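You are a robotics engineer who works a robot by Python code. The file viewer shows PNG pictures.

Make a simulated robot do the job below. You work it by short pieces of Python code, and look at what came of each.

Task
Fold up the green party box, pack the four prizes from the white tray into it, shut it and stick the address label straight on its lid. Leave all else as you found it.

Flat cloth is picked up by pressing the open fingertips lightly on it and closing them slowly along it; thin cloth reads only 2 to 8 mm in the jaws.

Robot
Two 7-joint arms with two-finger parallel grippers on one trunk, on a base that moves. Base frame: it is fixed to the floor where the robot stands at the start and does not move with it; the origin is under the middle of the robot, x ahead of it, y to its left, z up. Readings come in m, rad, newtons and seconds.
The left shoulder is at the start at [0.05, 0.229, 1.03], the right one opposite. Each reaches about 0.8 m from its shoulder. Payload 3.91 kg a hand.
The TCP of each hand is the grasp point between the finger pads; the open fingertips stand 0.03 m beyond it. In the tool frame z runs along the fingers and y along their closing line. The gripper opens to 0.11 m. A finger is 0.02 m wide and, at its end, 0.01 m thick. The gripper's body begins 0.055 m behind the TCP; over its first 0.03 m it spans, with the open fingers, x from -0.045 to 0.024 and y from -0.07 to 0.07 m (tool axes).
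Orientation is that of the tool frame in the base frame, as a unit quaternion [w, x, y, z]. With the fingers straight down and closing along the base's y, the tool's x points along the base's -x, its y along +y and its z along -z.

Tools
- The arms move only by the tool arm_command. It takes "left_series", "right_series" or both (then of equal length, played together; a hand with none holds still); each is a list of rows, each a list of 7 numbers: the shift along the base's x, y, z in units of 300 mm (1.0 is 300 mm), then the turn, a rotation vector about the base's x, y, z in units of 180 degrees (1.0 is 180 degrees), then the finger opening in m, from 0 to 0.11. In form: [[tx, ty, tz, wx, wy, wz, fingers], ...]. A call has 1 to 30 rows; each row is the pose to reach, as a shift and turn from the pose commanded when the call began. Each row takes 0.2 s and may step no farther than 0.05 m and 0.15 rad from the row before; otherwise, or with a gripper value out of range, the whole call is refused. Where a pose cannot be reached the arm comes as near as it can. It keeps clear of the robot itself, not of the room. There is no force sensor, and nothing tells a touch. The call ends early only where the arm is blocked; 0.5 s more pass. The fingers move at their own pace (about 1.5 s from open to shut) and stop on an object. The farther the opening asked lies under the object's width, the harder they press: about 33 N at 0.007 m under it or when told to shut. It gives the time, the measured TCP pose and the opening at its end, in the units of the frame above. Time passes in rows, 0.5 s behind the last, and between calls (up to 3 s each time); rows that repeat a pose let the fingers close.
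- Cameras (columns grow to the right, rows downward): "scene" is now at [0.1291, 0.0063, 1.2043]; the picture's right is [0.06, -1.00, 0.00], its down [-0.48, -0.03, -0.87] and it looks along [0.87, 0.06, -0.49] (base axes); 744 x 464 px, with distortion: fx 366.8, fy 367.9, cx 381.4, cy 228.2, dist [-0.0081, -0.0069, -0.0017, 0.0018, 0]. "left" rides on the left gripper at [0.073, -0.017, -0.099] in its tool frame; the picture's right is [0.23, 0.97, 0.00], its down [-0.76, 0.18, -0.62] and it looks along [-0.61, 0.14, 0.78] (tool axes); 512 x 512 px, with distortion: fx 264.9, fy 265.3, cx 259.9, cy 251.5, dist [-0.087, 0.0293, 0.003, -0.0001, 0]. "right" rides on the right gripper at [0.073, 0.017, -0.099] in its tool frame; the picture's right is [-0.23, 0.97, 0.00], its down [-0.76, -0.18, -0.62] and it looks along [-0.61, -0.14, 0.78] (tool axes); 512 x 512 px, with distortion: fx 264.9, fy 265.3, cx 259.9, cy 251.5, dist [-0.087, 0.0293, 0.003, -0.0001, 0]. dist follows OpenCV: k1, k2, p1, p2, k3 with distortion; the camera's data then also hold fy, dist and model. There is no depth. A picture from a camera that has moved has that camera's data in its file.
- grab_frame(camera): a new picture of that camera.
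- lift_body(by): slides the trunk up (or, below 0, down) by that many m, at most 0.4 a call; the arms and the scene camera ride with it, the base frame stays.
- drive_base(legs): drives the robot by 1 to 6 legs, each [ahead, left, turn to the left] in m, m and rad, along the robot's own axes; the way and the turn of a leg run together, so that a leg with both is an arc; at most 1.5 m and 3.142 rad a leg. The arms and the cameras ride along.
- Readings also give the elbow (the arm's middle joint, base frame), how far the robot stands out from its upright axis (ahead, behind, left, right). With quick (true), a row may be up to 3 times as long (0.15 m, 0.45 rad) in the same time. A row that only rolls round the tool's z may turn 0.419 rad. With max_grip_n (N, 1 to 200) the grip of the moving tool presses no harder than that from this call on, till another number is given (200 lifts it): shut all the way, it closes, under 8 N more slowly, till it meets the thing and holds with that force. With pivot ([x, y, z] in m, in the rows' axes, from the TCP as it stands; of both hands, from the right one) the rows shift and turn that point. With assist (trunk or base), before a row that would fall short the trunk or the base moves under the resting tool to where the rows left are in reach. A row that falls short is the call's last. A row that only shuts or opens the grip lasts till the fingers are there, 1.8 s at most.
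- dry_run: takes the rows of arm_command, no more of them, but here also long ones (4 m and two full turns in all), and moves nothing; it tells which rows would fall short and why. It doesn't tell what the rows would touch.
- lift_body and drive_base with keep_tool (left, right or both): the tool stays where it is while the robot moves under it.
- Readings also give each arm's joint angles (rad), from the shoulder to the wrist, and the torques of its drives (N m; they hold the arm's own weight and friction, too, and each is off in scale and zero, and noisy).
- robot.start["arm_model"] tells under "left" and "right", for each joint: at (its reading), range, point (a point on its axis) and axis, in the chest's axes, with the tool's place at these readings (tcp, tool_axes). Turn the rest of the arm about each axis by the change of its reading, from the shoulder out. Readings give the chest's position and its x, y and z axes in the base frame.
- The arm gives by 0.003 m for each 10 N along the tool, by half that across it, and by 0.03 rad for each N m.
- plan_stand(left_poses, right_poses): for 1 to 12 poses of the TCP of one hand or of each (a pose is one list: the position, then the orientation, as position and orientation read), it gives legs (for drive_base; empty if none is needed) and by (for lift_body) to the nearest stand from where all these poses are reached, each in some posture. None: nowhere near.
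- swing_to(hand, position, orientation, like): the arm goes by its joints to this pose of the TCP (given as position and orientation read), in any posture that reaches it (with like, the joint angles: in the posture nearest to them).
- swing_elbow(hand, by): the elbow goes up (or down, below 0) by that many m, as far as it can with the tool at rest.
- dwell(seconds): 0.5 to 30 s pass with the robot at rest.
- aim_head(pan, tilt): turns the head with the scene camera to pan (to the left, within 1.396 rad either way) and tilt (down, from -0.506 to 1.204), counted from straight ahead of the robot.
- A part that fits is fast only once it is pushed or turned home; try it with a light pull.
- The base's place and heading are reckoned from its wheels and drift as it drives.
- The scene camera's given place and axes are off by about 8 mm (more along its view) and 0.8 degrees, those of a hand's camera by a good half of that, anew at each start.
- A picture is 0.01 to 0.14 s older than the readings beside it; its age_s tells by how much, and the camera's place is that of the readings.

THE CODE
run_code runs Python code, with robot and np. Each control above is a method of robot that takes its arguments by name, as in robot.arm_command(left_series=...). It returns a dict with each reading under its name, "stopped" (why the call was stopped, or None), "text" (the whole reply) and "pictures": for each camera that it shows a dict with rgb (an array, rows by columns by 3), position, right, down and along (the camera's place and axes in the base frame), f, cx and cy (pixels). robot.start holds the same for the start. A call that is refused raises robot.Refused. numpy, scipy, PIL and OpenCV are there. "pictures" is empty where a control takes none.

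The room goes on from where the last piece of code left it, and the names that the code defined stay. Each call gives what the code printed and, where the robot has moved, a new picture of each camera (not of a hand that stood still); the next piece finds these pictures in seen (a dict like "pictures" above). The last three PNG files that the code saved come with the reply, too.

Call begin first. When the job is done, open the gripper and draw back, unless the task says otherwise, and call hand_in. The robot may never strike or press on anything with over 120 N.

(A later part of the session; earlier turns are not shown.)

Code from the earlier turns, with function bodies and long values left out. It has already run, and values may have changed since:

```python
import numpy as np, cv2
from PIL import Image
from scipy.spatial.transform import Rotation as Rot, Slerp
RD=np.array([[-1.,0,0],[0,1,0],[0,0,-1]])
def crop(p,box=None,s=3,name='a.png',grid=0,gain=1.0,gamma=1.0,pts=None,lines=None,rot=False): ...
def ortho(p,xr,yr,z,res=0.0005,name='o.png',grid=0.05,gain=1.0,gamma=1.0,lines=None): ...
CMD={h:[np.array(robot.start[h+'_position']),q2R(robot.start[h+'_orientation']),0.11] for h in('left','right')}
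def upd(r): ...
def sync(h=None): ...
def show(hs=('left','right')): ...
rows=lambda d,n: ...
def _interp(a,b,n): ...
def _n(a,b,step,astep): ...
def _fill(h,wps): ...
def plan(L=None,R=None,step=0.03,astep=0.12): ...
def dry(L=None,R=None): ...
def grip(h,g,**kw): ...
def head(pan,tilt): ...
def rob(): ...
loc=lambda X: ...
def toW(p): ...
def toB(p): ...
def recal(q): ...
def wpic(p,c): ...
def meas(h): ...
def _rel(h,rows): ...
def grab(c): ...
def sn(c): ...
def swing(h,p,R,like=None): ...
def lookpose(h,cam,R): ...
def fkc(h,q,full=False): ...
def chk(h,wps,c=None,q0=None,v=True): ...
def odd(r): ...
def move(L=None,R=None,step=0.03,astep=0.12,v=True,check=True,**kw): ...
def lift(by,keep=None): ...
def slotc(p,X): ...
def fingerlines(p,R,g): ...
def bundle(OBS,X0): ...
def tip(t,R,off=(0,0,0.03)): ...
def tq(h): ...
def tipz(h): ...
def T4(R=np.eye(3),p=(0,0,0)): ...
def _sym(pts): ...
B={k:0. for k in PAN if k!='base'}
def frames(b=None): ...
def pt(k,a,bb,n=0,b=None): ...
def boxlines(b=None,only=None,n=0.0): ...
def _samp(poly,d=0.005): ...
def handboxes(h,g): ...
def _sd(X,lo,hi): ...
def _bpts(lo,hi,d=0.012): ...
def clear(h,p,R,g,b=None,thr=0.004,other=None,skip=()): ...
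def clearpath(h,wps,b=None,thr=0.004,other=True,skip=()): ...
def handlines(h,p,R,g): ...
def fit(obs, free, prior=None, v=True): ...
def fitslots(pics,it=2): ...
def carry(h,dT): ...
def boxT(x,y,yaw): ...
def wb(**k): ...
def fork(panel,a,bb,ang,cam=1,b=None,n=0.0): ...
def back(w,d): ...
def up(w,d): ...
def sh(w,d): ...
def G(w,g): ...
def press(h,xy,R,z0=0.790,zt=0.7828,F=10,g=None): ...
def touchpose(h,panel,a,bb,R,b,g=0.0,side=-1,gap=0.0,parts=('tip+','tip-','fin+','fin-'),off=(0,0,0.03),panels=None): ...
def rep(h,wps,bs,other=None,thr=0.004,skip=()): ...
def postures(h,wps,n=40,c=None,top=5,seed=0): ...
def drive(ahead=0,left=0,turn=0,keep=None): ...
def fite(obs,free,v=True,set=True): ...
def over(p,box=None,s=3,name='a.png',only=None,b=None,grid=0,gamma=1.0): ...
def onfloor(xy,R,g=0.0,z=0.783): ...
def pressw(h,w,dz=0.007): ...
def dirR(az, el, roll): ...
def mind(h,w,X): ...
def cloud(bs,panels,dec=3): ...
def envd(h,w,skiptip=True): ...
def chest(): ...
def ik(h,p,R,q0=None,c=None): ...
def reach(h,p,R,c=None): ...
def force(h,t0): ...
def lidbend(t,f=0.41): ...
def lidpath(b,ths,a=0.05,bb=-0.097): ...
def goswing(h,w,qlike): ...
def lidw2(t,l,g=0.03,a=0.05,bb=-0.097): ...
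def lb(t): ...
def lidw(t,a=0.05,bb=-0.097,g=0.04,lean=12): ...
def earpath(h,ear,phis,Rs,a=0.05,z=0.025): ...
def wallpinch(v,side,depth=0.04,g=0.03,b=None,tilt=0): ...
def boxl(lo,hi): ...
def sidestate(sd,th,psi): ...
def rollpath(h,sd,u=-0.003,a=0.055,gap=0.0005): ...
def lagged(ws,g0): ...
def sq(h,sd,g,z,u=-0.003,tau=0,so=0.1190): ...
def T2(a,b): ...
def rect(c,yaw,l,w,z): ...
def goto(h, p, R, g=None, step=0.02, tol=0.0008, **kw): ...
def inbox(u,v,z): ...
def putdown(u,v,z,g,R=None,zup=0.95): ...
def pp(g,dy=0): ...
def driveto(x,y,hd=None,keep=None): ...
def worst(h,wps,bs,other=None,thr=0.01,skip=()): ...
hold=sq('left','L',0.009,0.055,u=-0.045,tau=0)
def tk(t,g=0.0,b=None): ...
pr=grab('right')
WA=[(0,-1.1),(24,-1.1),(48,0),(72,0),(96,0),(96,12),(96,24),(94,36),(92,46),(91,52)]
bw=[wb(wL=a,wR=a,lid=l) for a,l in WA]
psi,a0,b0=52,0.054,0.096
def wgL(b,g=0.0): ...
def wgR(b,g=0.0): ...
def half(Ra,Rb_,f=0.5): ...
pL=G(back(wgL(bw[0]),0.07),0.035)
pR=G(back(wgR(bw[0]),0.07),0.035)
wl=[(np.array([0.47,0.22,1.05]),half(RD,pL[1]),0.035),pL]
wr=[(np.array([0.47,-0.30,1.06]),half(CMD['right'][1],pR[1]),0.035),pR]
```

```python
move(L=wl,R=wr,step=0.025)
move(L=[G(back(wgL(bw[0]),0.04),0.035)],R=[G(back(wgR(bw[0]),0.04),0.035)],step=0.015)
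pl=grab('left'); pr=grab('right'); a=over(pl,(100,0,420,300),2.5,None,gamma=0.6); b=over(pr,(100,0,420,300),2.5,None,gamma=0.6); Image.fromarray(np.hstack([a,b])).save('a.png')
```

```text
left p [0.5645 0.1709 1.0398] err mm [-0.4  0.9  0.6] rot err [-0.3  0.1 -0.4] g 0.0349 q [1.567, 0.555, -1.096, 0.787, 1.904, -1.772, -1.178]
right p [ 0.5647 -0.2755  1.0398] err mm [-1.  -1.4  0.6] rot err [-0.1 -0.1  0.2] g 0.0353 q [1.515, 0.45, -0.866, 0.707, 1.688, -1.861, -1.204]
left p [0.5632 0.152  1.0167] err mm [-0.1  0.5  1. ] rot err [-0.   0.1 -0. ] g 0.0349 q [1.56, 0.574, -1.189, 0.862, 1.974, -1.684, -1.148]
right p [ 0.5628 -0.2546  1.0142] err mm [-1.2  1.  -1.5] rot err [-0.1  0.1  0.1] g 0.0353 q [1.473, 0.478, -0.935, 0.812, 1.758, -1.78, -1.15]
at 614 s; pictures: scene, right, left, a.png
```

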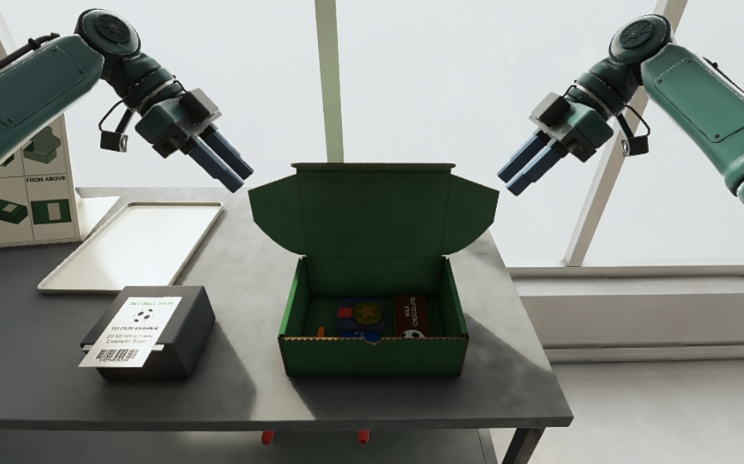

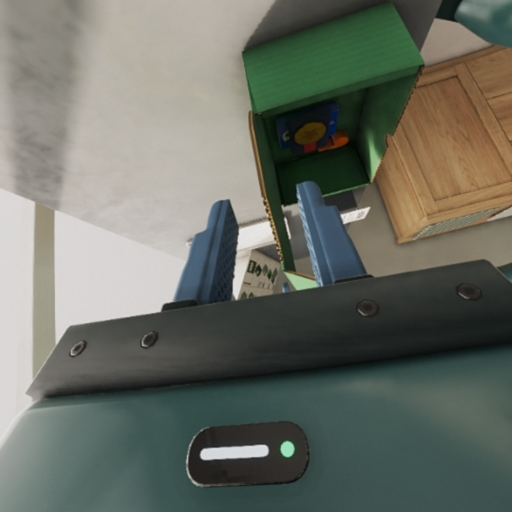

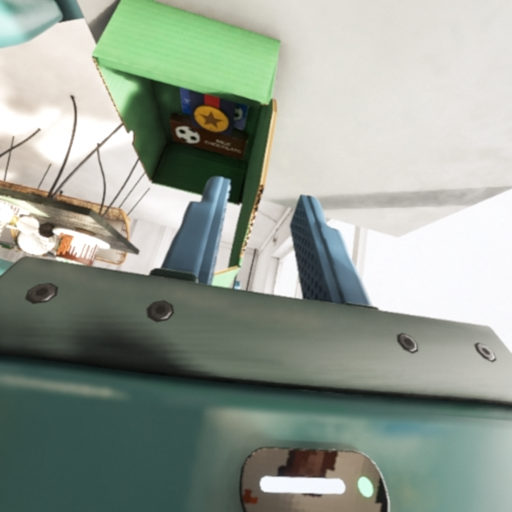

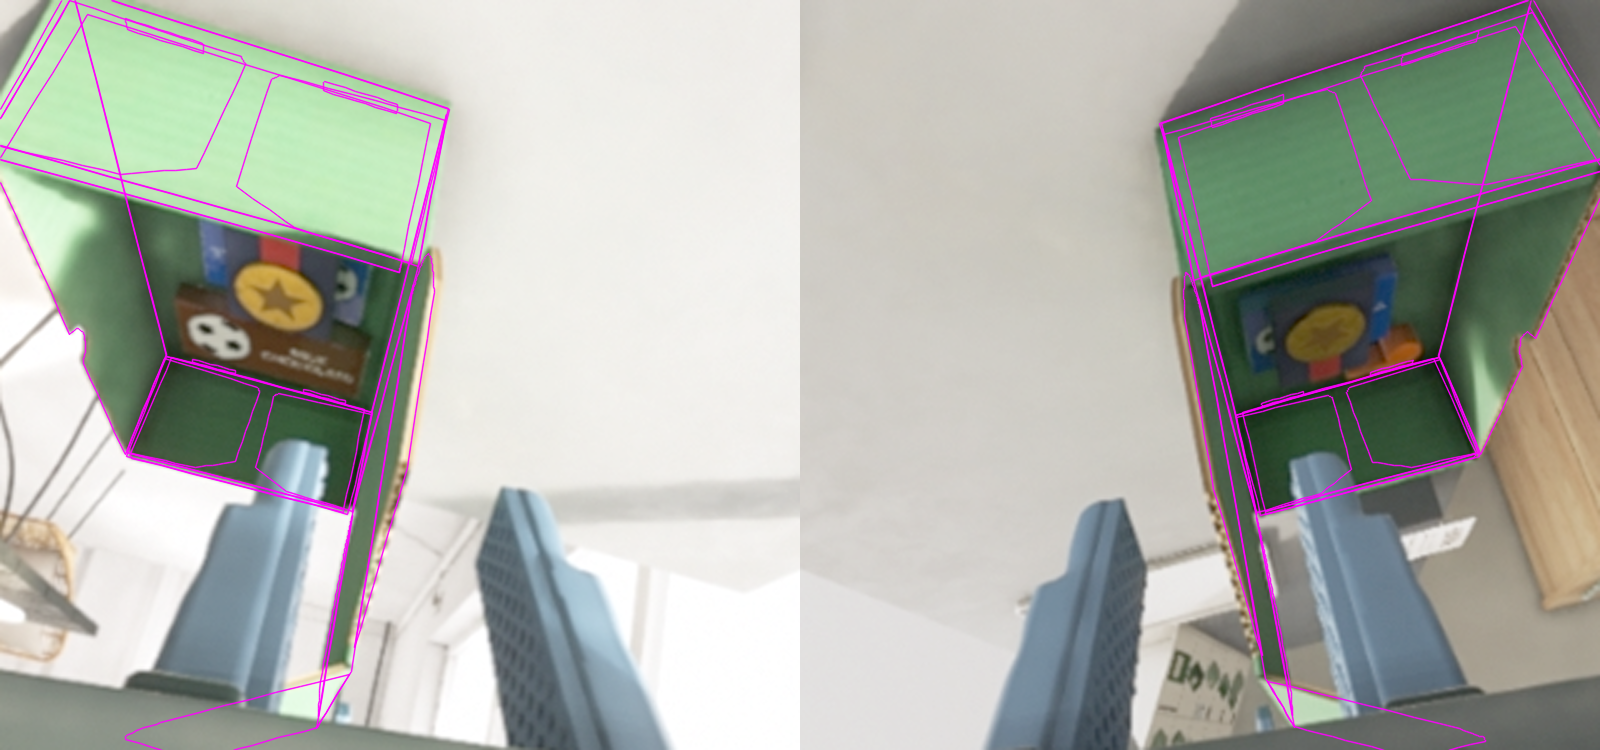

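```python
move(L=[wgL(bw[0],0.035)],R=[wgR(bw[0],0.035)],step=0.012)
move(L=[(None,None,0.0)],R=[(None,None,0.0)],max_grip_n=25); t0l=tq('left'); t0r=tq('right')
def wings(seq,**kw):
    bs=[wb(wL=a,wR=a,lid=l) for a,l in seq]; move(L=[wgL(b) for b in bs],R=[wgR(b) for b in bs],astep=0.11,**kw); B.update(bs[-1])
    print('F',force('left',t0l).round(1),force('right',t0r).round(1))
wings([(a,-1.1) for a in range(6,49,6)])
wings([(a,-1.1) for a in range(54,97,6)])
ps=grab('scene'); over(ps,(230,100,530,400),3,'b.png',gamma=0.6)
pl=grab('left'); pr=grab('right'); a=over(pl,(100,0,420,300),2.5,None,gamma=0.6); b=over(pr,(100,0,420,300),2.5,None,gamma=0.6); Image.fromarray(np.hstack([a,b])).save('a.png')
```

```text
left p [0.5616 0.1289 0.9828] err mm [ 0.6  1.9 -1.4] rot err [-0.1  0.1 -0.1] g 0.0349 q [1.485, 0.567, -1.185, 0.939, 1.951, -1.602, -1.121]
right p [ 0.5611 -0.2333  0.9842] err mm [-0.6 -2.3 -0. ] rot err [-0.1  0.1  0.1] g 0.0353 q [1.403, 0.468, -0.934, 0.881, 1.74, -1.714, -1.122]
left p [0.5618 0.1288 0.9829] err mm [ 0.8  1.9 -1.3] rot err [-0.   0.1 -0. ] g 0.0022 q [1.485, 0.567, -1.185, 0.939, 1.95, -1.6, -1.119]
right p [ 0.5612 -0.2336  0.984 ] err mm [-0.5 -2.6 -0.2] rot err [-0.1  0.1  0.1] g 0.0023 q [1.401, 0.468, -0.934, 0.881, 1.74, -1.712, -1.121]
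left p [0.5043 0.1058 0.9875] err mm [-3.1  2.9 -0.6] rot err [ 0.2 -0.3  0.5] g 0.0022 q [1.515, 0.88, -1.319, 1.778, 1.503, -1.175, 0.208]
right p [ 0.5085 -0.2071  0.9878] err mm [ 0.6  0.  -0.3] rot err [ 0.1 -0.3 -0.1] g 0.0023 q [1.272, 0.756, -0.983, 1.731, 1.365, -1.358, 0.141]
F [-9.1  7.4  3.7] [-5.2 -4.7  4.1]
left p [0.4873 0.0474 0.9883] err mm [-2.   0.6 -1.1] rot err [0.1 0.  0.1] g 0.0022 q [1.621, 0.552, -1.443, 1.859, 1.068, -1.618, 1.379]
right p [ 0.4891 -0.1506  0.9897] err mm [-0.6  0.5  0.3] rot err [ 0.1 -0.2  0.3] g 0.0023 q [1.388, 0.463, -1.159, 1.831, 0.89, -1.78, 1.229]
F [-8.9  4.   2.9] [-6.3 -2.5  4.6]
at 621 s; pictures: scene, right, left, b.png, a.png
```

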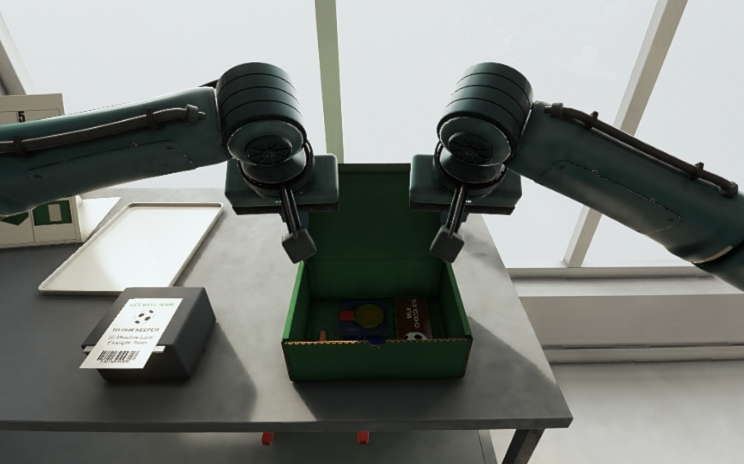

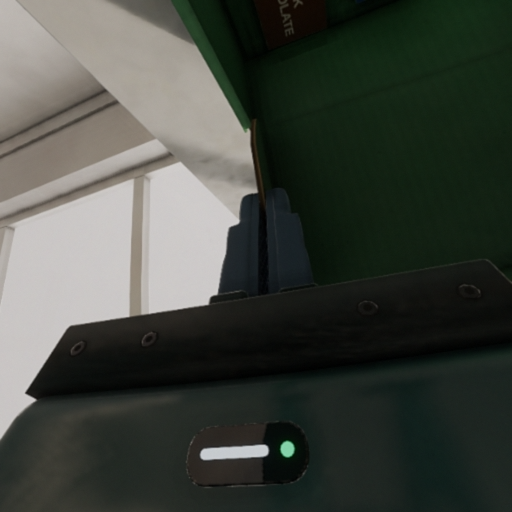

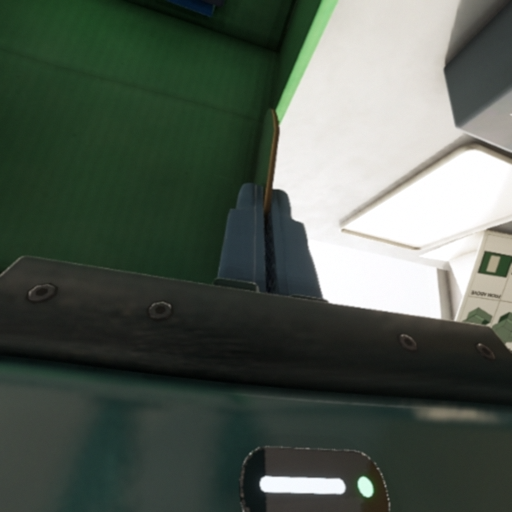

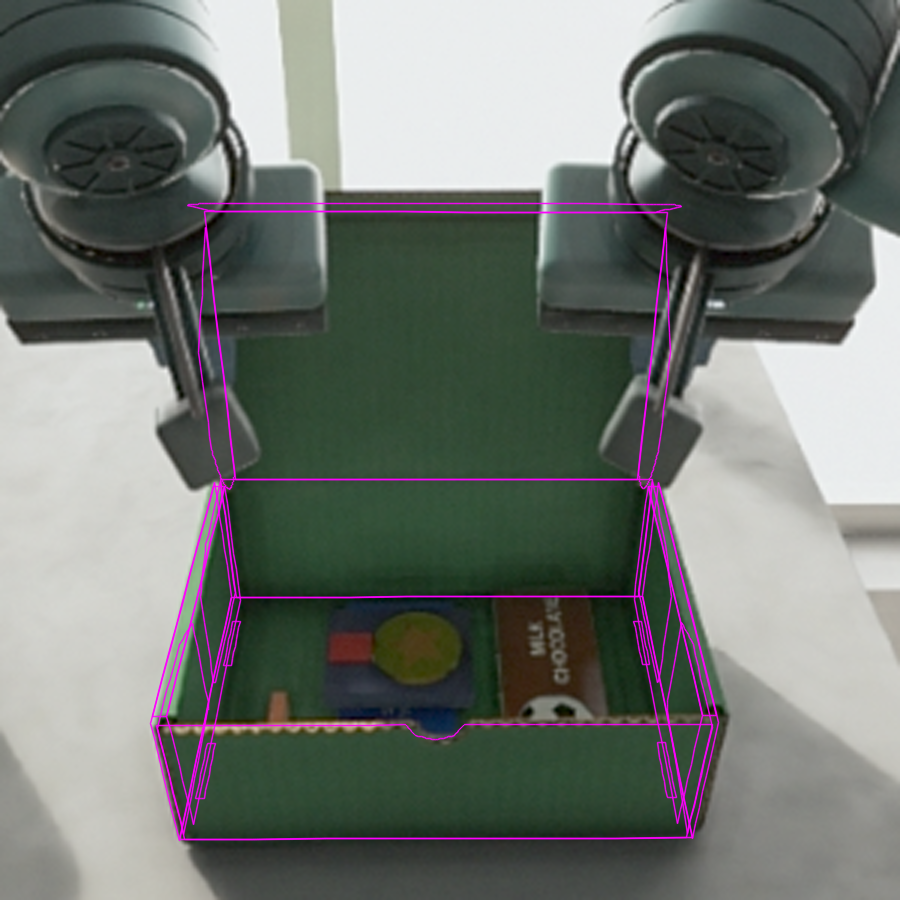

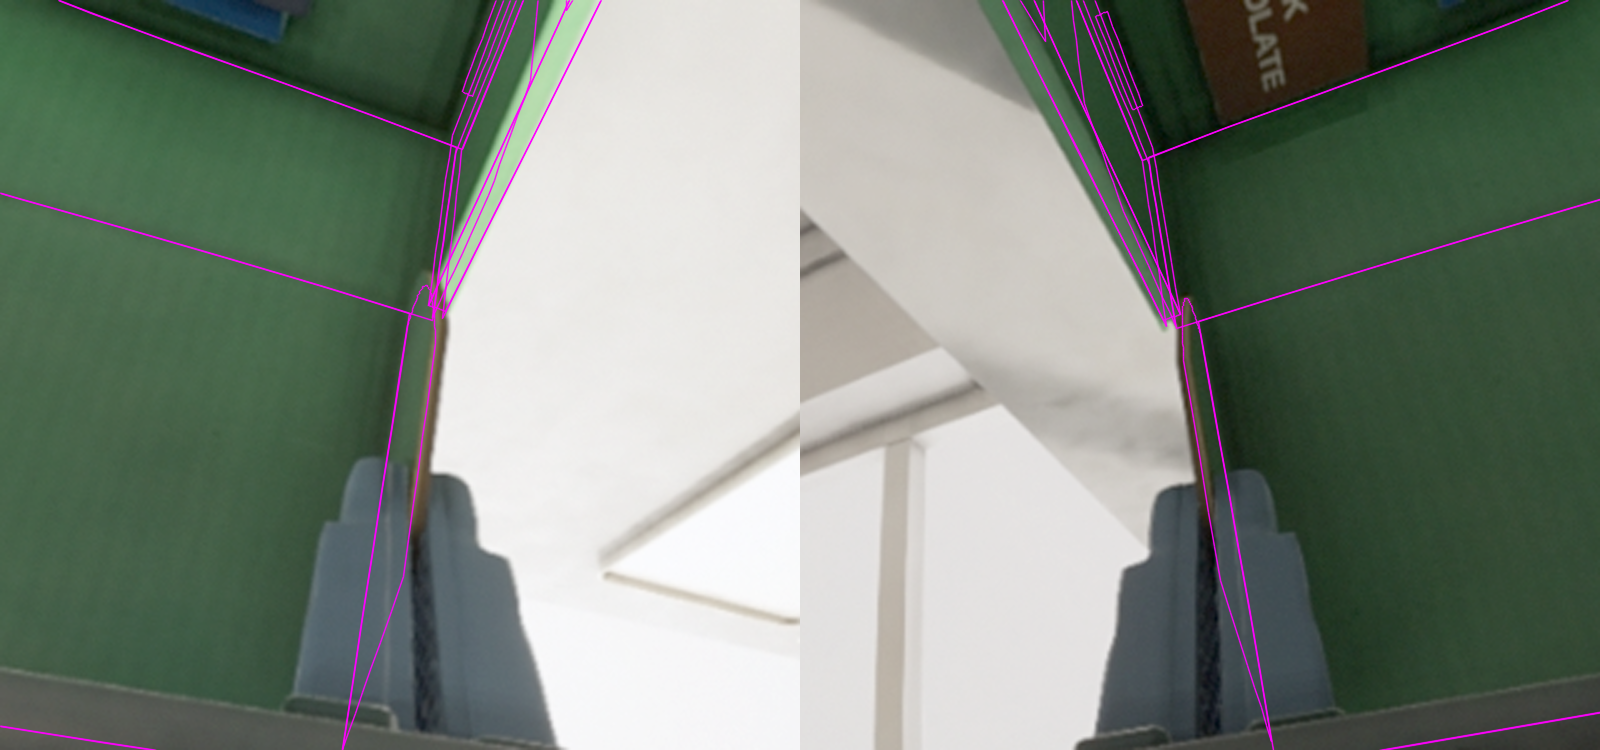

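```python
crop(ps,(270,240,490,400),6,'c.png',gamma=0.6,grid=10)
obs=[(ps,('front',(0.085,0.1),(0.085,-0.1)),(290,343)),(ps,('front',(0.085,0.1),(0.085,-0.1)),(460,339.7)),
 (pl,('tL',(0.003,0.07),(0.003,-0.07)),(329,2)),(pl,('tL',(0.003,0.07),(0.003,-0.07)),(284,105)),
 (pr,('tR',(0.003,0.07),(0.003,-0.07)),(179.5,2)),(pr,('tR',(0.003,0.07),(0.003,-0.07)),(243,118))]
fite(obs,['x','y','yaw'],set=False)
```

```text
{'x': 0.4706, 'y': -0.0544, 'yaw': 1.8883} res [ 0.6 -0.6 -1.1 -1.2 -1.6 -0.7]
at 621 s; pictures: c.png
```

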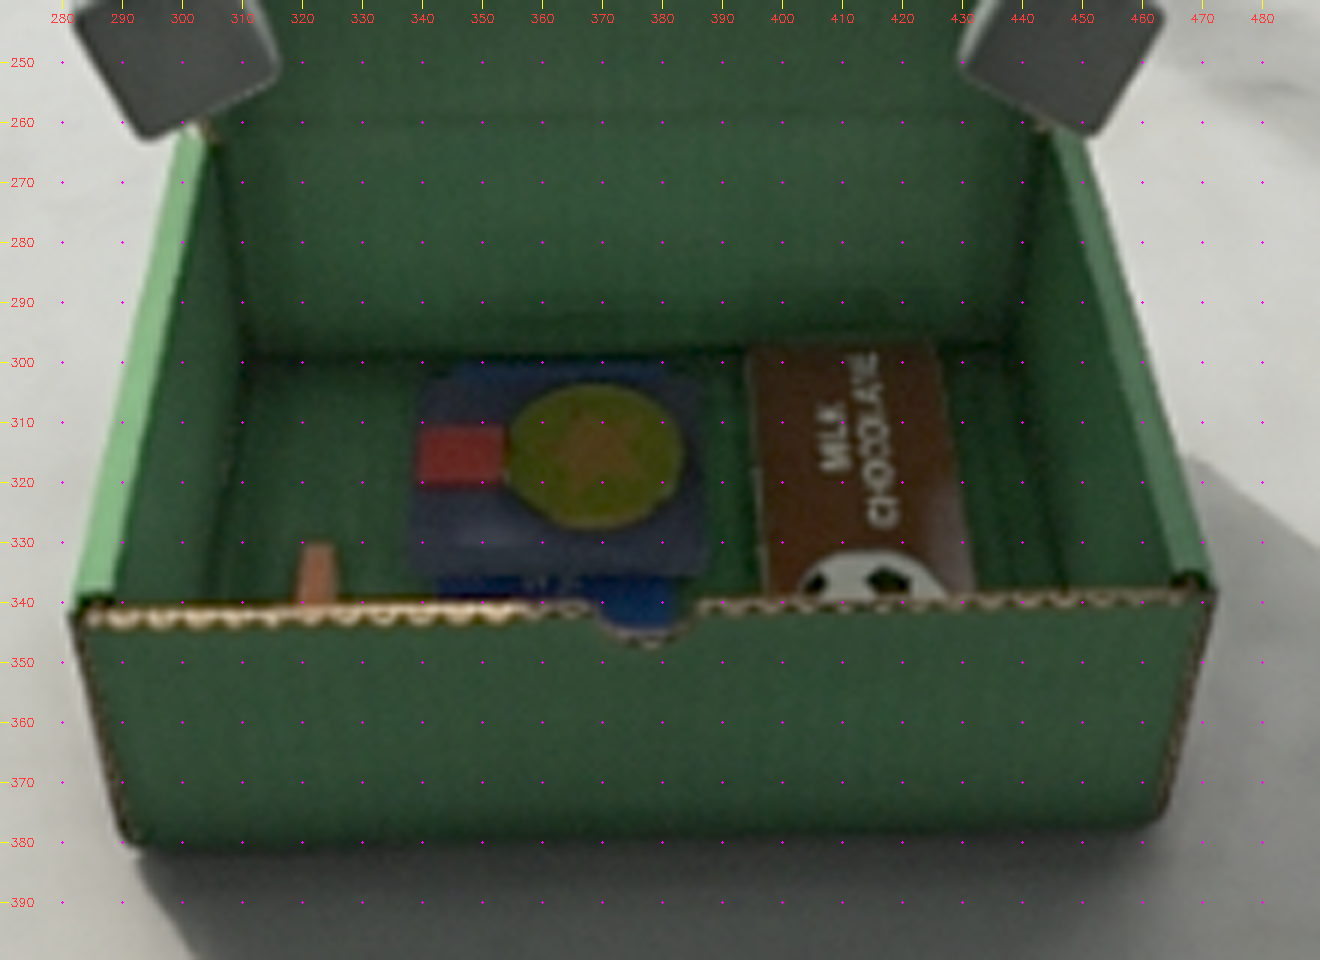

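```python
B.update(x=0.471,y=-0.0544,yaw=1.9,wL=94.2,wR=97.8,front=89)
REL={}
def attach(h,panel):
    REL[h]=(panel,np.linalg.inv(frames()[panel])@T4(CMD[h][1],CMD[h][0]))
def follow(h,b,g=None):
    T=frames(b)[REL[h][0]]@REL[h][1]; return (T[:3,3],T[:3,:3],g)
attach('left','wL'); attach('right','wR')
def wings(seq,**kw):
    bs=[wb(wL=a,wR=a,lid=l) for a,l in seq]; move(L=[follow('left',b) for b in bs],R=[follow('right',b) for b in bs],astep=0.11,**kw); B.update(bs[-1])
def look3(box=(230,150,530,400)):
    global ps,pl,pr
    ps=grab('scene'); over(ps,box,3,'b.png',gamma=0.6,grid=20)
    pl=grab('left'); pr=grab('right'); a=over(pl,(100,0,420,300),2.5,None,gamma=0.6); b=over(pr,(100,0,420,300),2.5,None,gamma=0.6); Image.fromarray(np.hstack([a,b])).save('a.png')
wings([(97,l) for l in (0,4,8,12,16,20,24)])
look3()
```

```text
left p [0.4409 0.0434 0.954 ] err mm [-1.6  1.5  1.1] rot err [0.  0.3 0. ] g 0.0022 q [1.545, 0.562, -1.677, 2.218, 0.48, -1.721, 1.808]
right p [ 0.4418 -0.1538  0.9495] err mm [-1.1 -0.1 -0.6] rot err [0.1 0.2 0.2] g 0.0023 q [1.232, 0.597, -1.372, 2.231, 0.314, -1.703, 1.504]
at 623 s; pictures: scene, right, left, b.png, a.png
```

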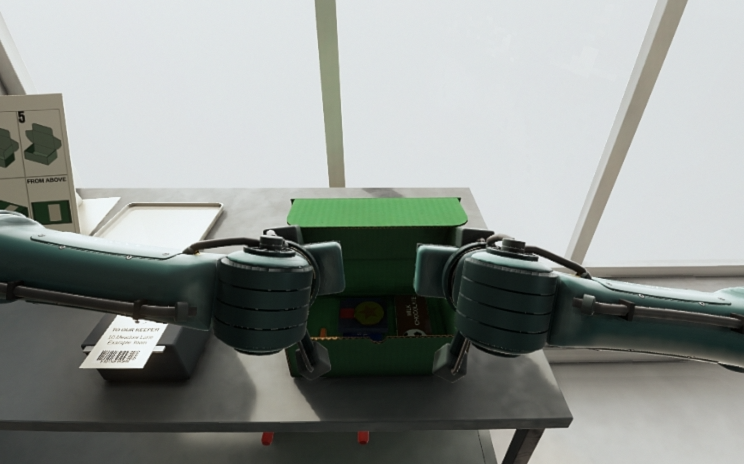

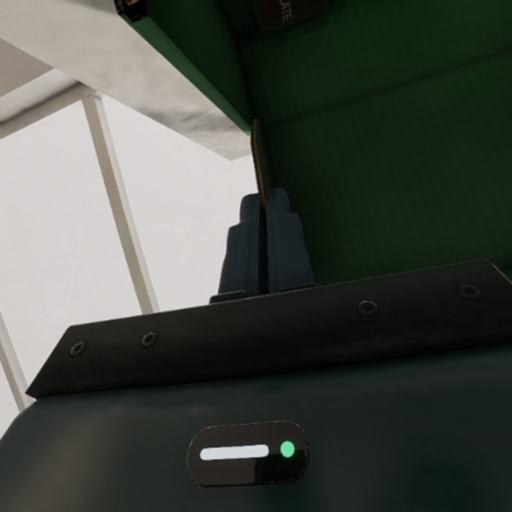

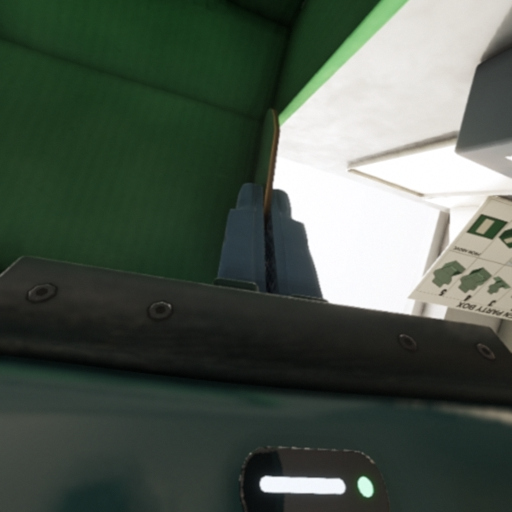

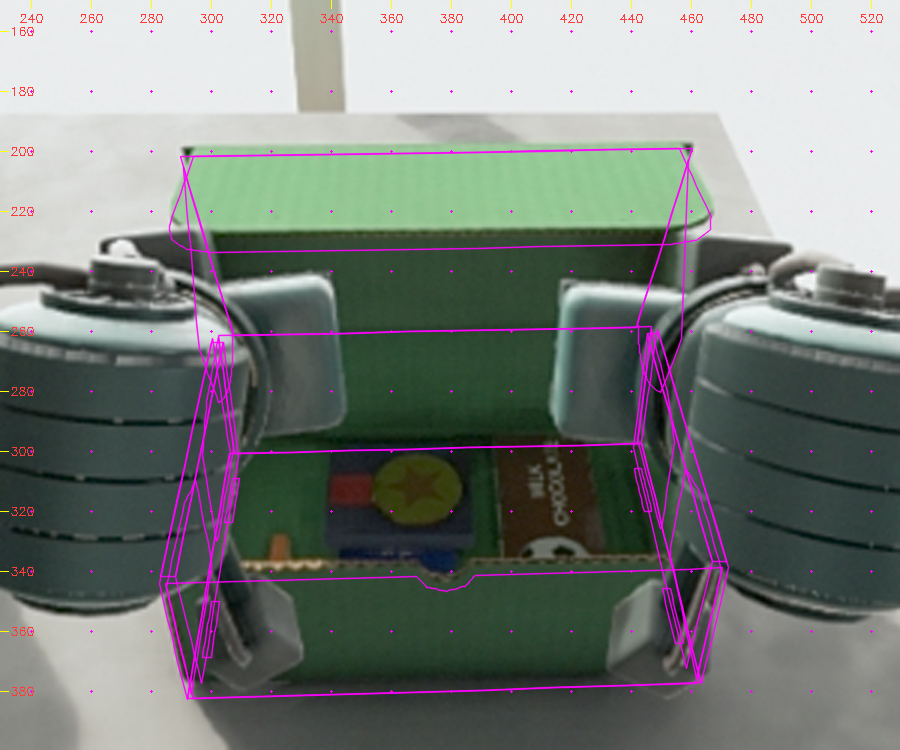

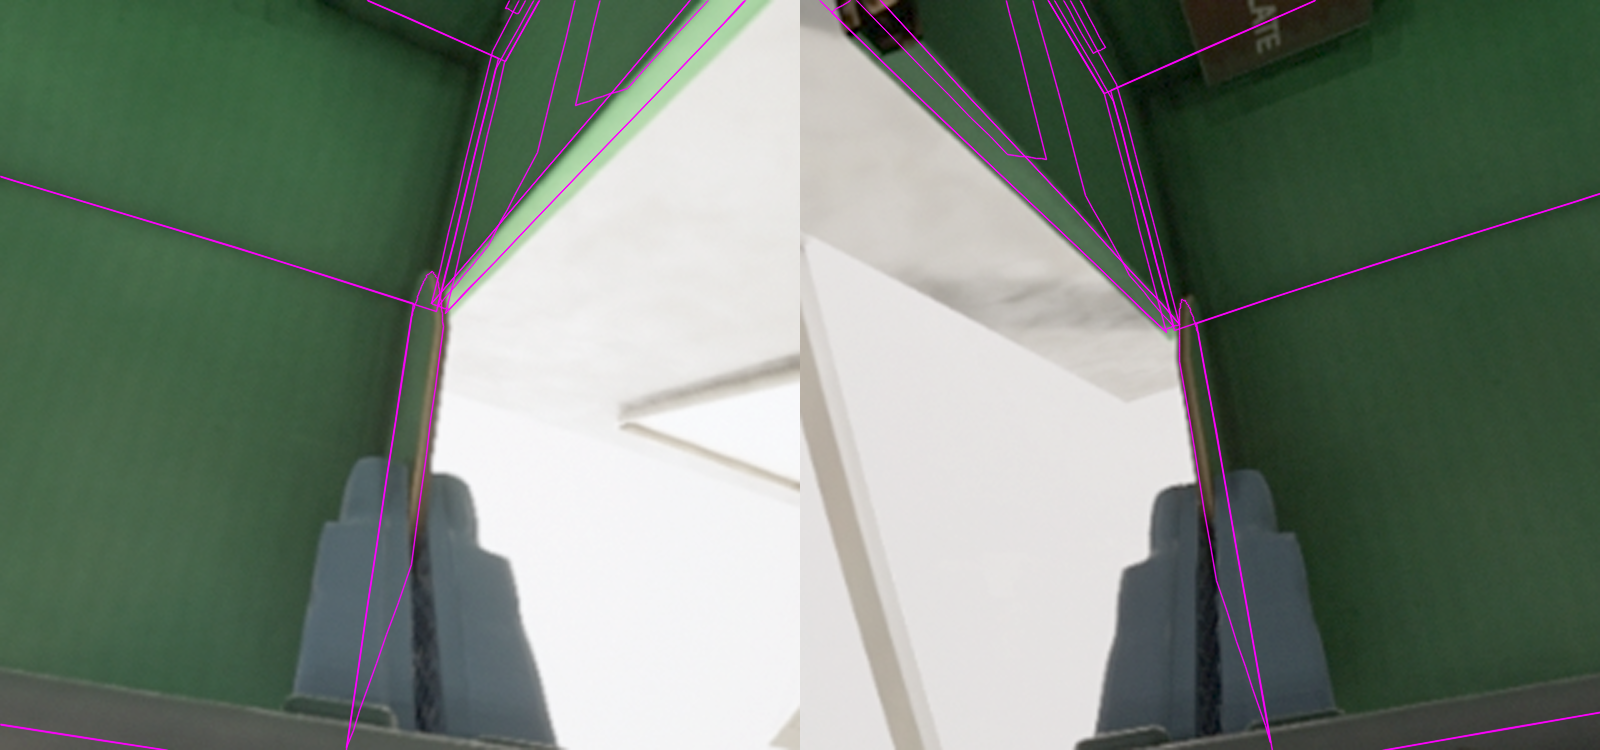

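```python
wings([(97,l) for l in (28,32,35,38)])
look3()
a=crop(pl,(200,60,360,200),5,None,gamma=0.5); b=crop(pr,(170,60,330,200),5,None,gamma=0.45); Image.fromarray(np.hstack([a,b])).save('c.png')
```

```text
left p [0.4255 0.0414 0.9252] err mm [1.1 0.1 0.5] rot err [ 0.1 -0.2 -0. ] g 0.0022 q [1.484, 0.513, -1.883, 2.269, 0.087, -1.838, 1.965]
right p [ 0.4265 -0.1535  0.9219] err mm [0.9 0.7 1.4] rot err [-0.1 -0.2  0.2] g 0.0023 q [1.152, 0.618, -1.576, 2.285, -0.124, -1.693, 1.644]
at 624 s; pictures: scene, right, left, b.png, a.png, c.png
```

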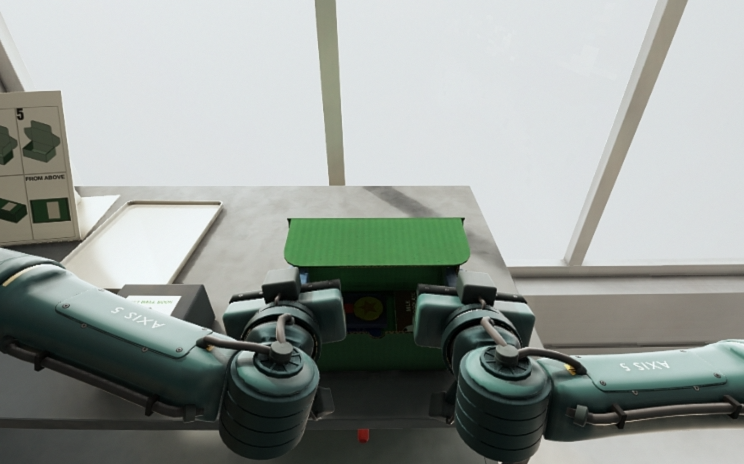

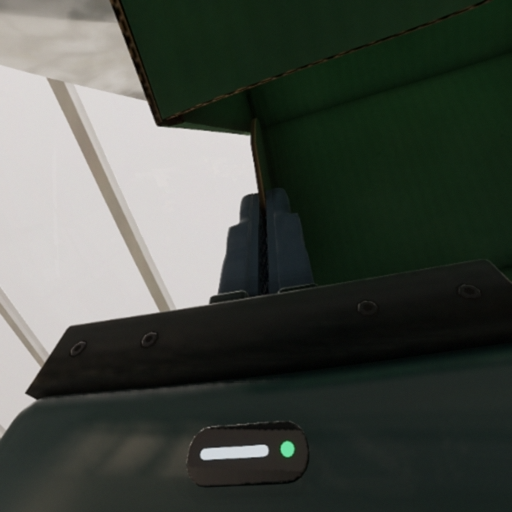

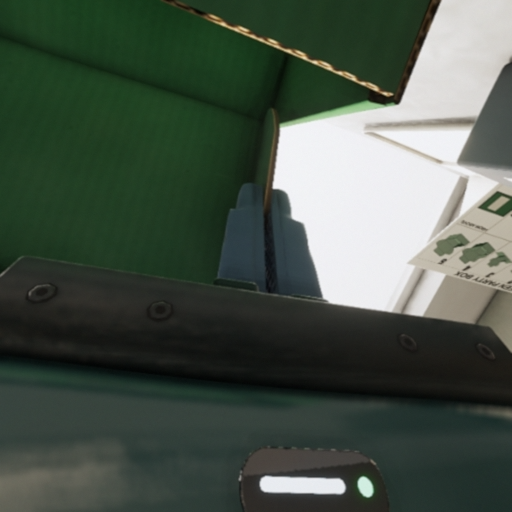

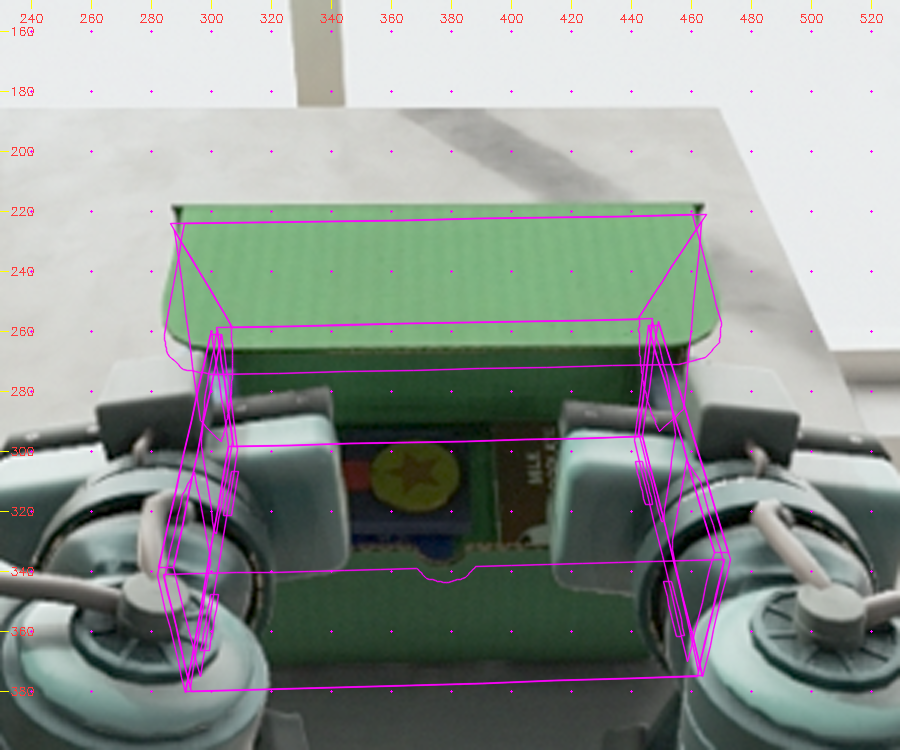

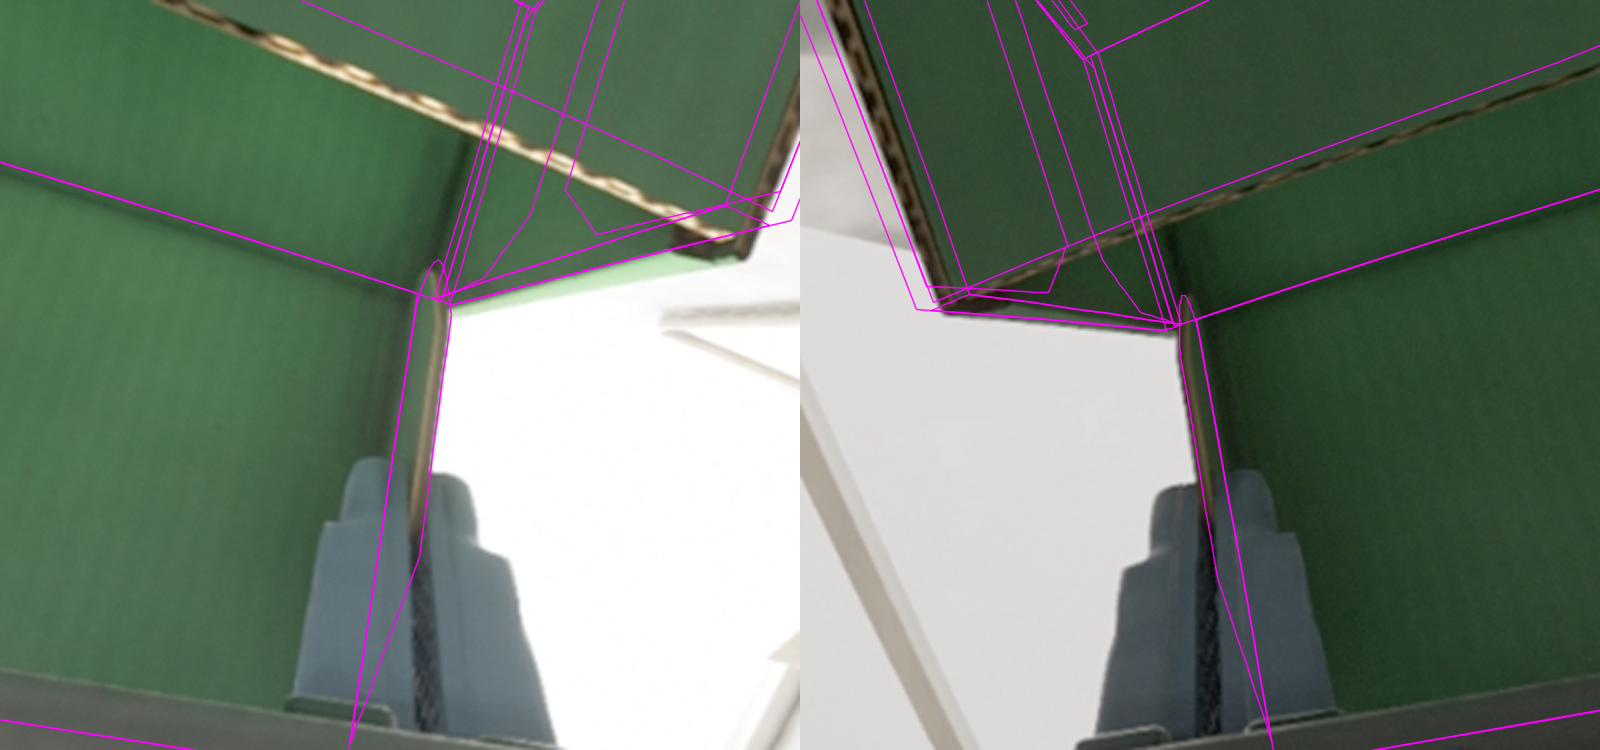

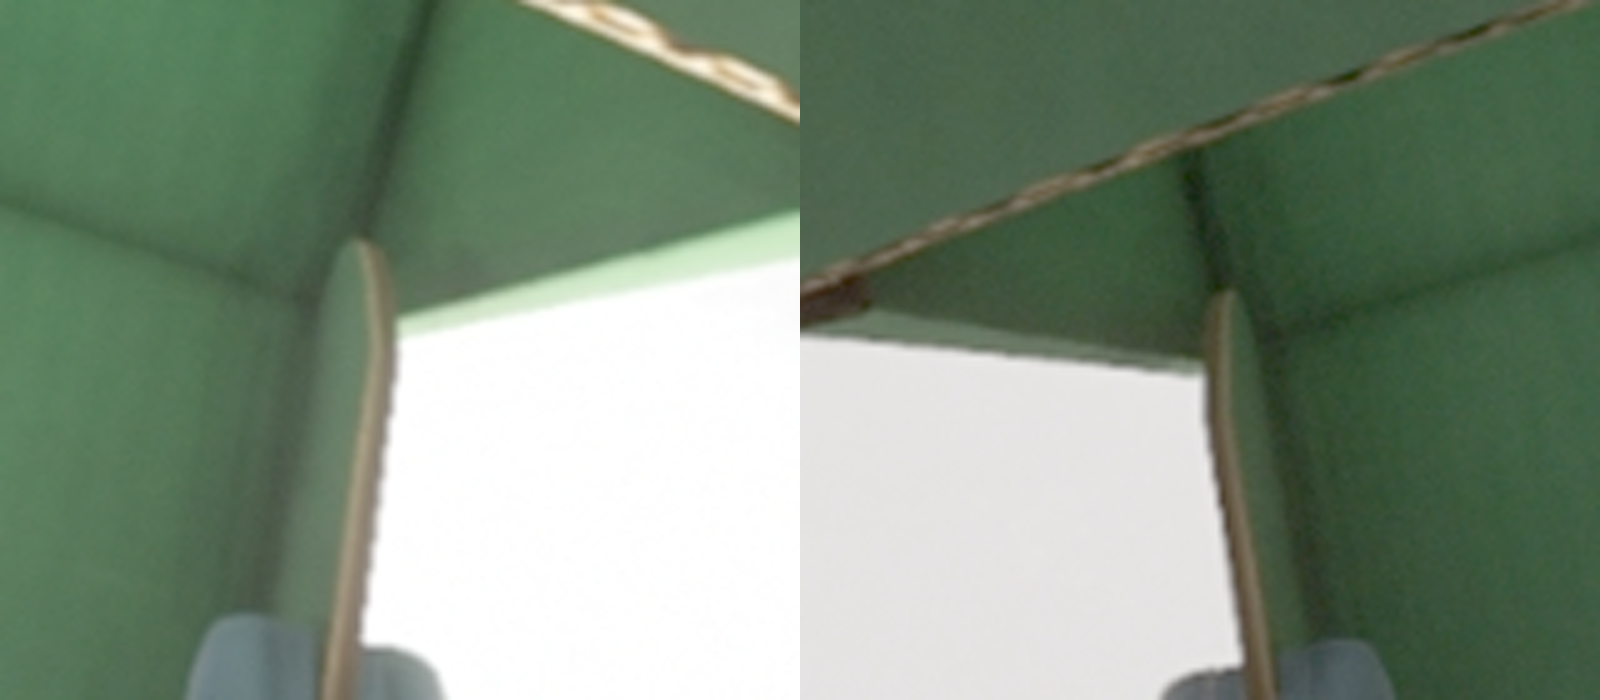

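```python
FT=('front',(0.084,0.1),(0.084,-0.1))
obs=[(ps,FT,(355,332.7)),(ps,FT,(405,332)),(ps,('front',(0,0.1),(0,-0.1),-0.0015),(335,371)),(ps,('front',(0,0.1),(0,-0.1),-0.0015),(425,370)),
 (pl,FT,(170,1)),(pl,FT,(385,93)),(pr,FT,(175,117)),(pr,FT,(418,28)),
 (pl,('sL',0.084,-0.0775*-1*1,-0.0012),(399,103)),(pr,('sR',0.084,-0.0775,-0.0012),(157.5,125)),
 (pl,('lid',(0,0.1),(0,-0.1),0.001),(102,67)),(pl,('lid',(0,0.1),(0,-0.1),0.001),(255,117.5)),(pr,('lid',(0,0.1),(0,-0.1),0.001),(418,80)),(pr,('lid',(0,0.1),(0,-0.1),0.001),(275,124.5)),
 (ps,('lid',0.15,0.1065,-0.001),(286.7,218.3)),(ps,('lid',0.15,-0.1065,-0.001),(464.3,217.5)),
 (ps,('tuck',(0.0745,0.08),(0.0745,-0.08)),(310,266)),(ps,('tuck',(0.0745,0.08),(0.0745,-0.08)),(440,264.8))]
print(pt('sL',0.084,0.0775),pt('sR',0.084,-0.0775))
fite(obs,['x','y','yaw','back','lid','tuck'],set=False)
fite(obs,['x','y','yaw','back','lid','tuck','z','pitch','front'],set=False)
```

```text
[0.3897 0.06   0.8665] [ 0.3974 -0.1739  0.8665]
{'x': 0.4787, 'y': -0.0537, 'yaw': 0.2945, 'back': 86.1393, 'lid': 38.947, 'tuck': 63.4253} res [ 0.4  0.9  2.4  2.8 -1.5 -1.3 -1.1 -1.2  0.1 -1.3  0.7  0.4 -0.9 -2.7 -2.9 -2.7  1.  -0.2 -1.1  0.3  0.4 -0.4]
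{'x': 0.4808, 'y': -0.0537, 'yaw': 0.2447, 'back': 92.8724, 'lid': 29.9029, 'tuck': 63.3908, 'z': 0.7841, 'pitch': -1.2486, 'front': 88.3429} res [ 0.9  1.4  1.2  1.7 -0.4 -0.4 -0.3 -0.4 -0.4 -1.4  1.  -0.   1.3 -0.4 -0.3 -0.  -0.7 -0.4  0.6  0.2  0.4 -0.4]
at 624 s; pictures: none, as the robot has not moved
```

```python
fite(obs,['x','y','yaw','back','lid','tuck','z','pitch','front'],v=False); B.update(wL=98.5,wR=95.5)
attach('left','wL'); attach('right','wR')
def lerpB(b1,n): return [wb(**{k:B[k]+(b1[k]-B[k])*(i+1)/n for k in b1}) for i in range(n)]
bs=lerpB(dict(z=0.7825,pitch=0,back=91,lid=47,wL=93,wR=93),5)
wl=[follow('left',b,0.0) for b in bs]; wr=[follow('right',b,0.0) for b in bs]
print(worst('left',wl,bs,wr,0.015,('wL',))); print(worst('right',wr,bs,wl,0.015,('wR',))); chk('left',wl); chk('right',wr)
move(L=wl,R=wr,astep=0.1); B.update(bs[-1]); look3()
```

```text
{'body:tuck': (12.7, 0), 'nub:tuck': (4.4, 0), 'fin+:front': (11.0, 4), 'fin-:front': (11.4, 4), 'tip+:eFL': (14.4, 4), 'fin+:eFL': (12.8, 4), 'tip+:sL': (10.8, 4), 'fin+:sL': (9.7, 4), 'tip+:tL': (10.3, 4), 'fin+:tL': (9.7, 4), 'tip-:tL': (12.7, 4), 'fin-:tL': (13.0, 4), 'tip+:iL': (10.3, 4), 'fin+:iL': (9.9, 4), 'tip-:iL': (12.7, 4), 'fin-:iL': (13.0, 4), 'cam:table': (13.6, 4)}
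{'nub:tuck': (4.3, 0), 'tip-:sR': (7.0, 4), 'fin-:sR': (5.8, 4), 'tip+:tR': (9.6, 4), 'tip-:tR': (6.4, 4), 'fin-:tR': (5.8, 4), 'tip+:iR': (9.6, 4), 'tip-:iR': (6.4, 4), 'fin-:iR': (6.1, 4), 'fin+:front': (7.9, 4), 'fin-:front': (7.3, 4), 'fin+:eFR': (15.0, 4), 'tip-:eFR': (10.6, 4), 'fin-:eFR': (9.0, 4), 'tip+:sR': (14.3, 4), 'fin+:sR': (14.6, 4), 'fin+:tR': (9.8, 4), 'fin+:iR': (9.8, 4), 'cam:table': (10.8, 4)}
left worst err mm 0.0 max reach 0.313 q end [ 1.42  0.48 -2.14  2.2  -0.32 -1.88  2.05]
right worst err mm 0.0 max reach 0.315 q end [ 1.06  0.63 -1.77  2.19 -0.57 -1.64  1.77]
left p [0.4165 0.0488 0.8897] err mm [-1.9  0.5  0.7] rot err [ 0.4 -0.1  0.1] g 0.0022 q [1.388, 0.492, -2.128, 2.199, -0.353, -1.88, 2.025]
right p [ 0.4205 -0.1587  0.8867] err mm [-0.6 -1.1  1.3] rot err [-0.1 -0.1  0.6] g 0.0023 q [1.052, 0.641, -1.777, 2.187, -0.583, -1.625, 1.778]
at 626 s; pictures: scene, right, left, b.png, a.png
```

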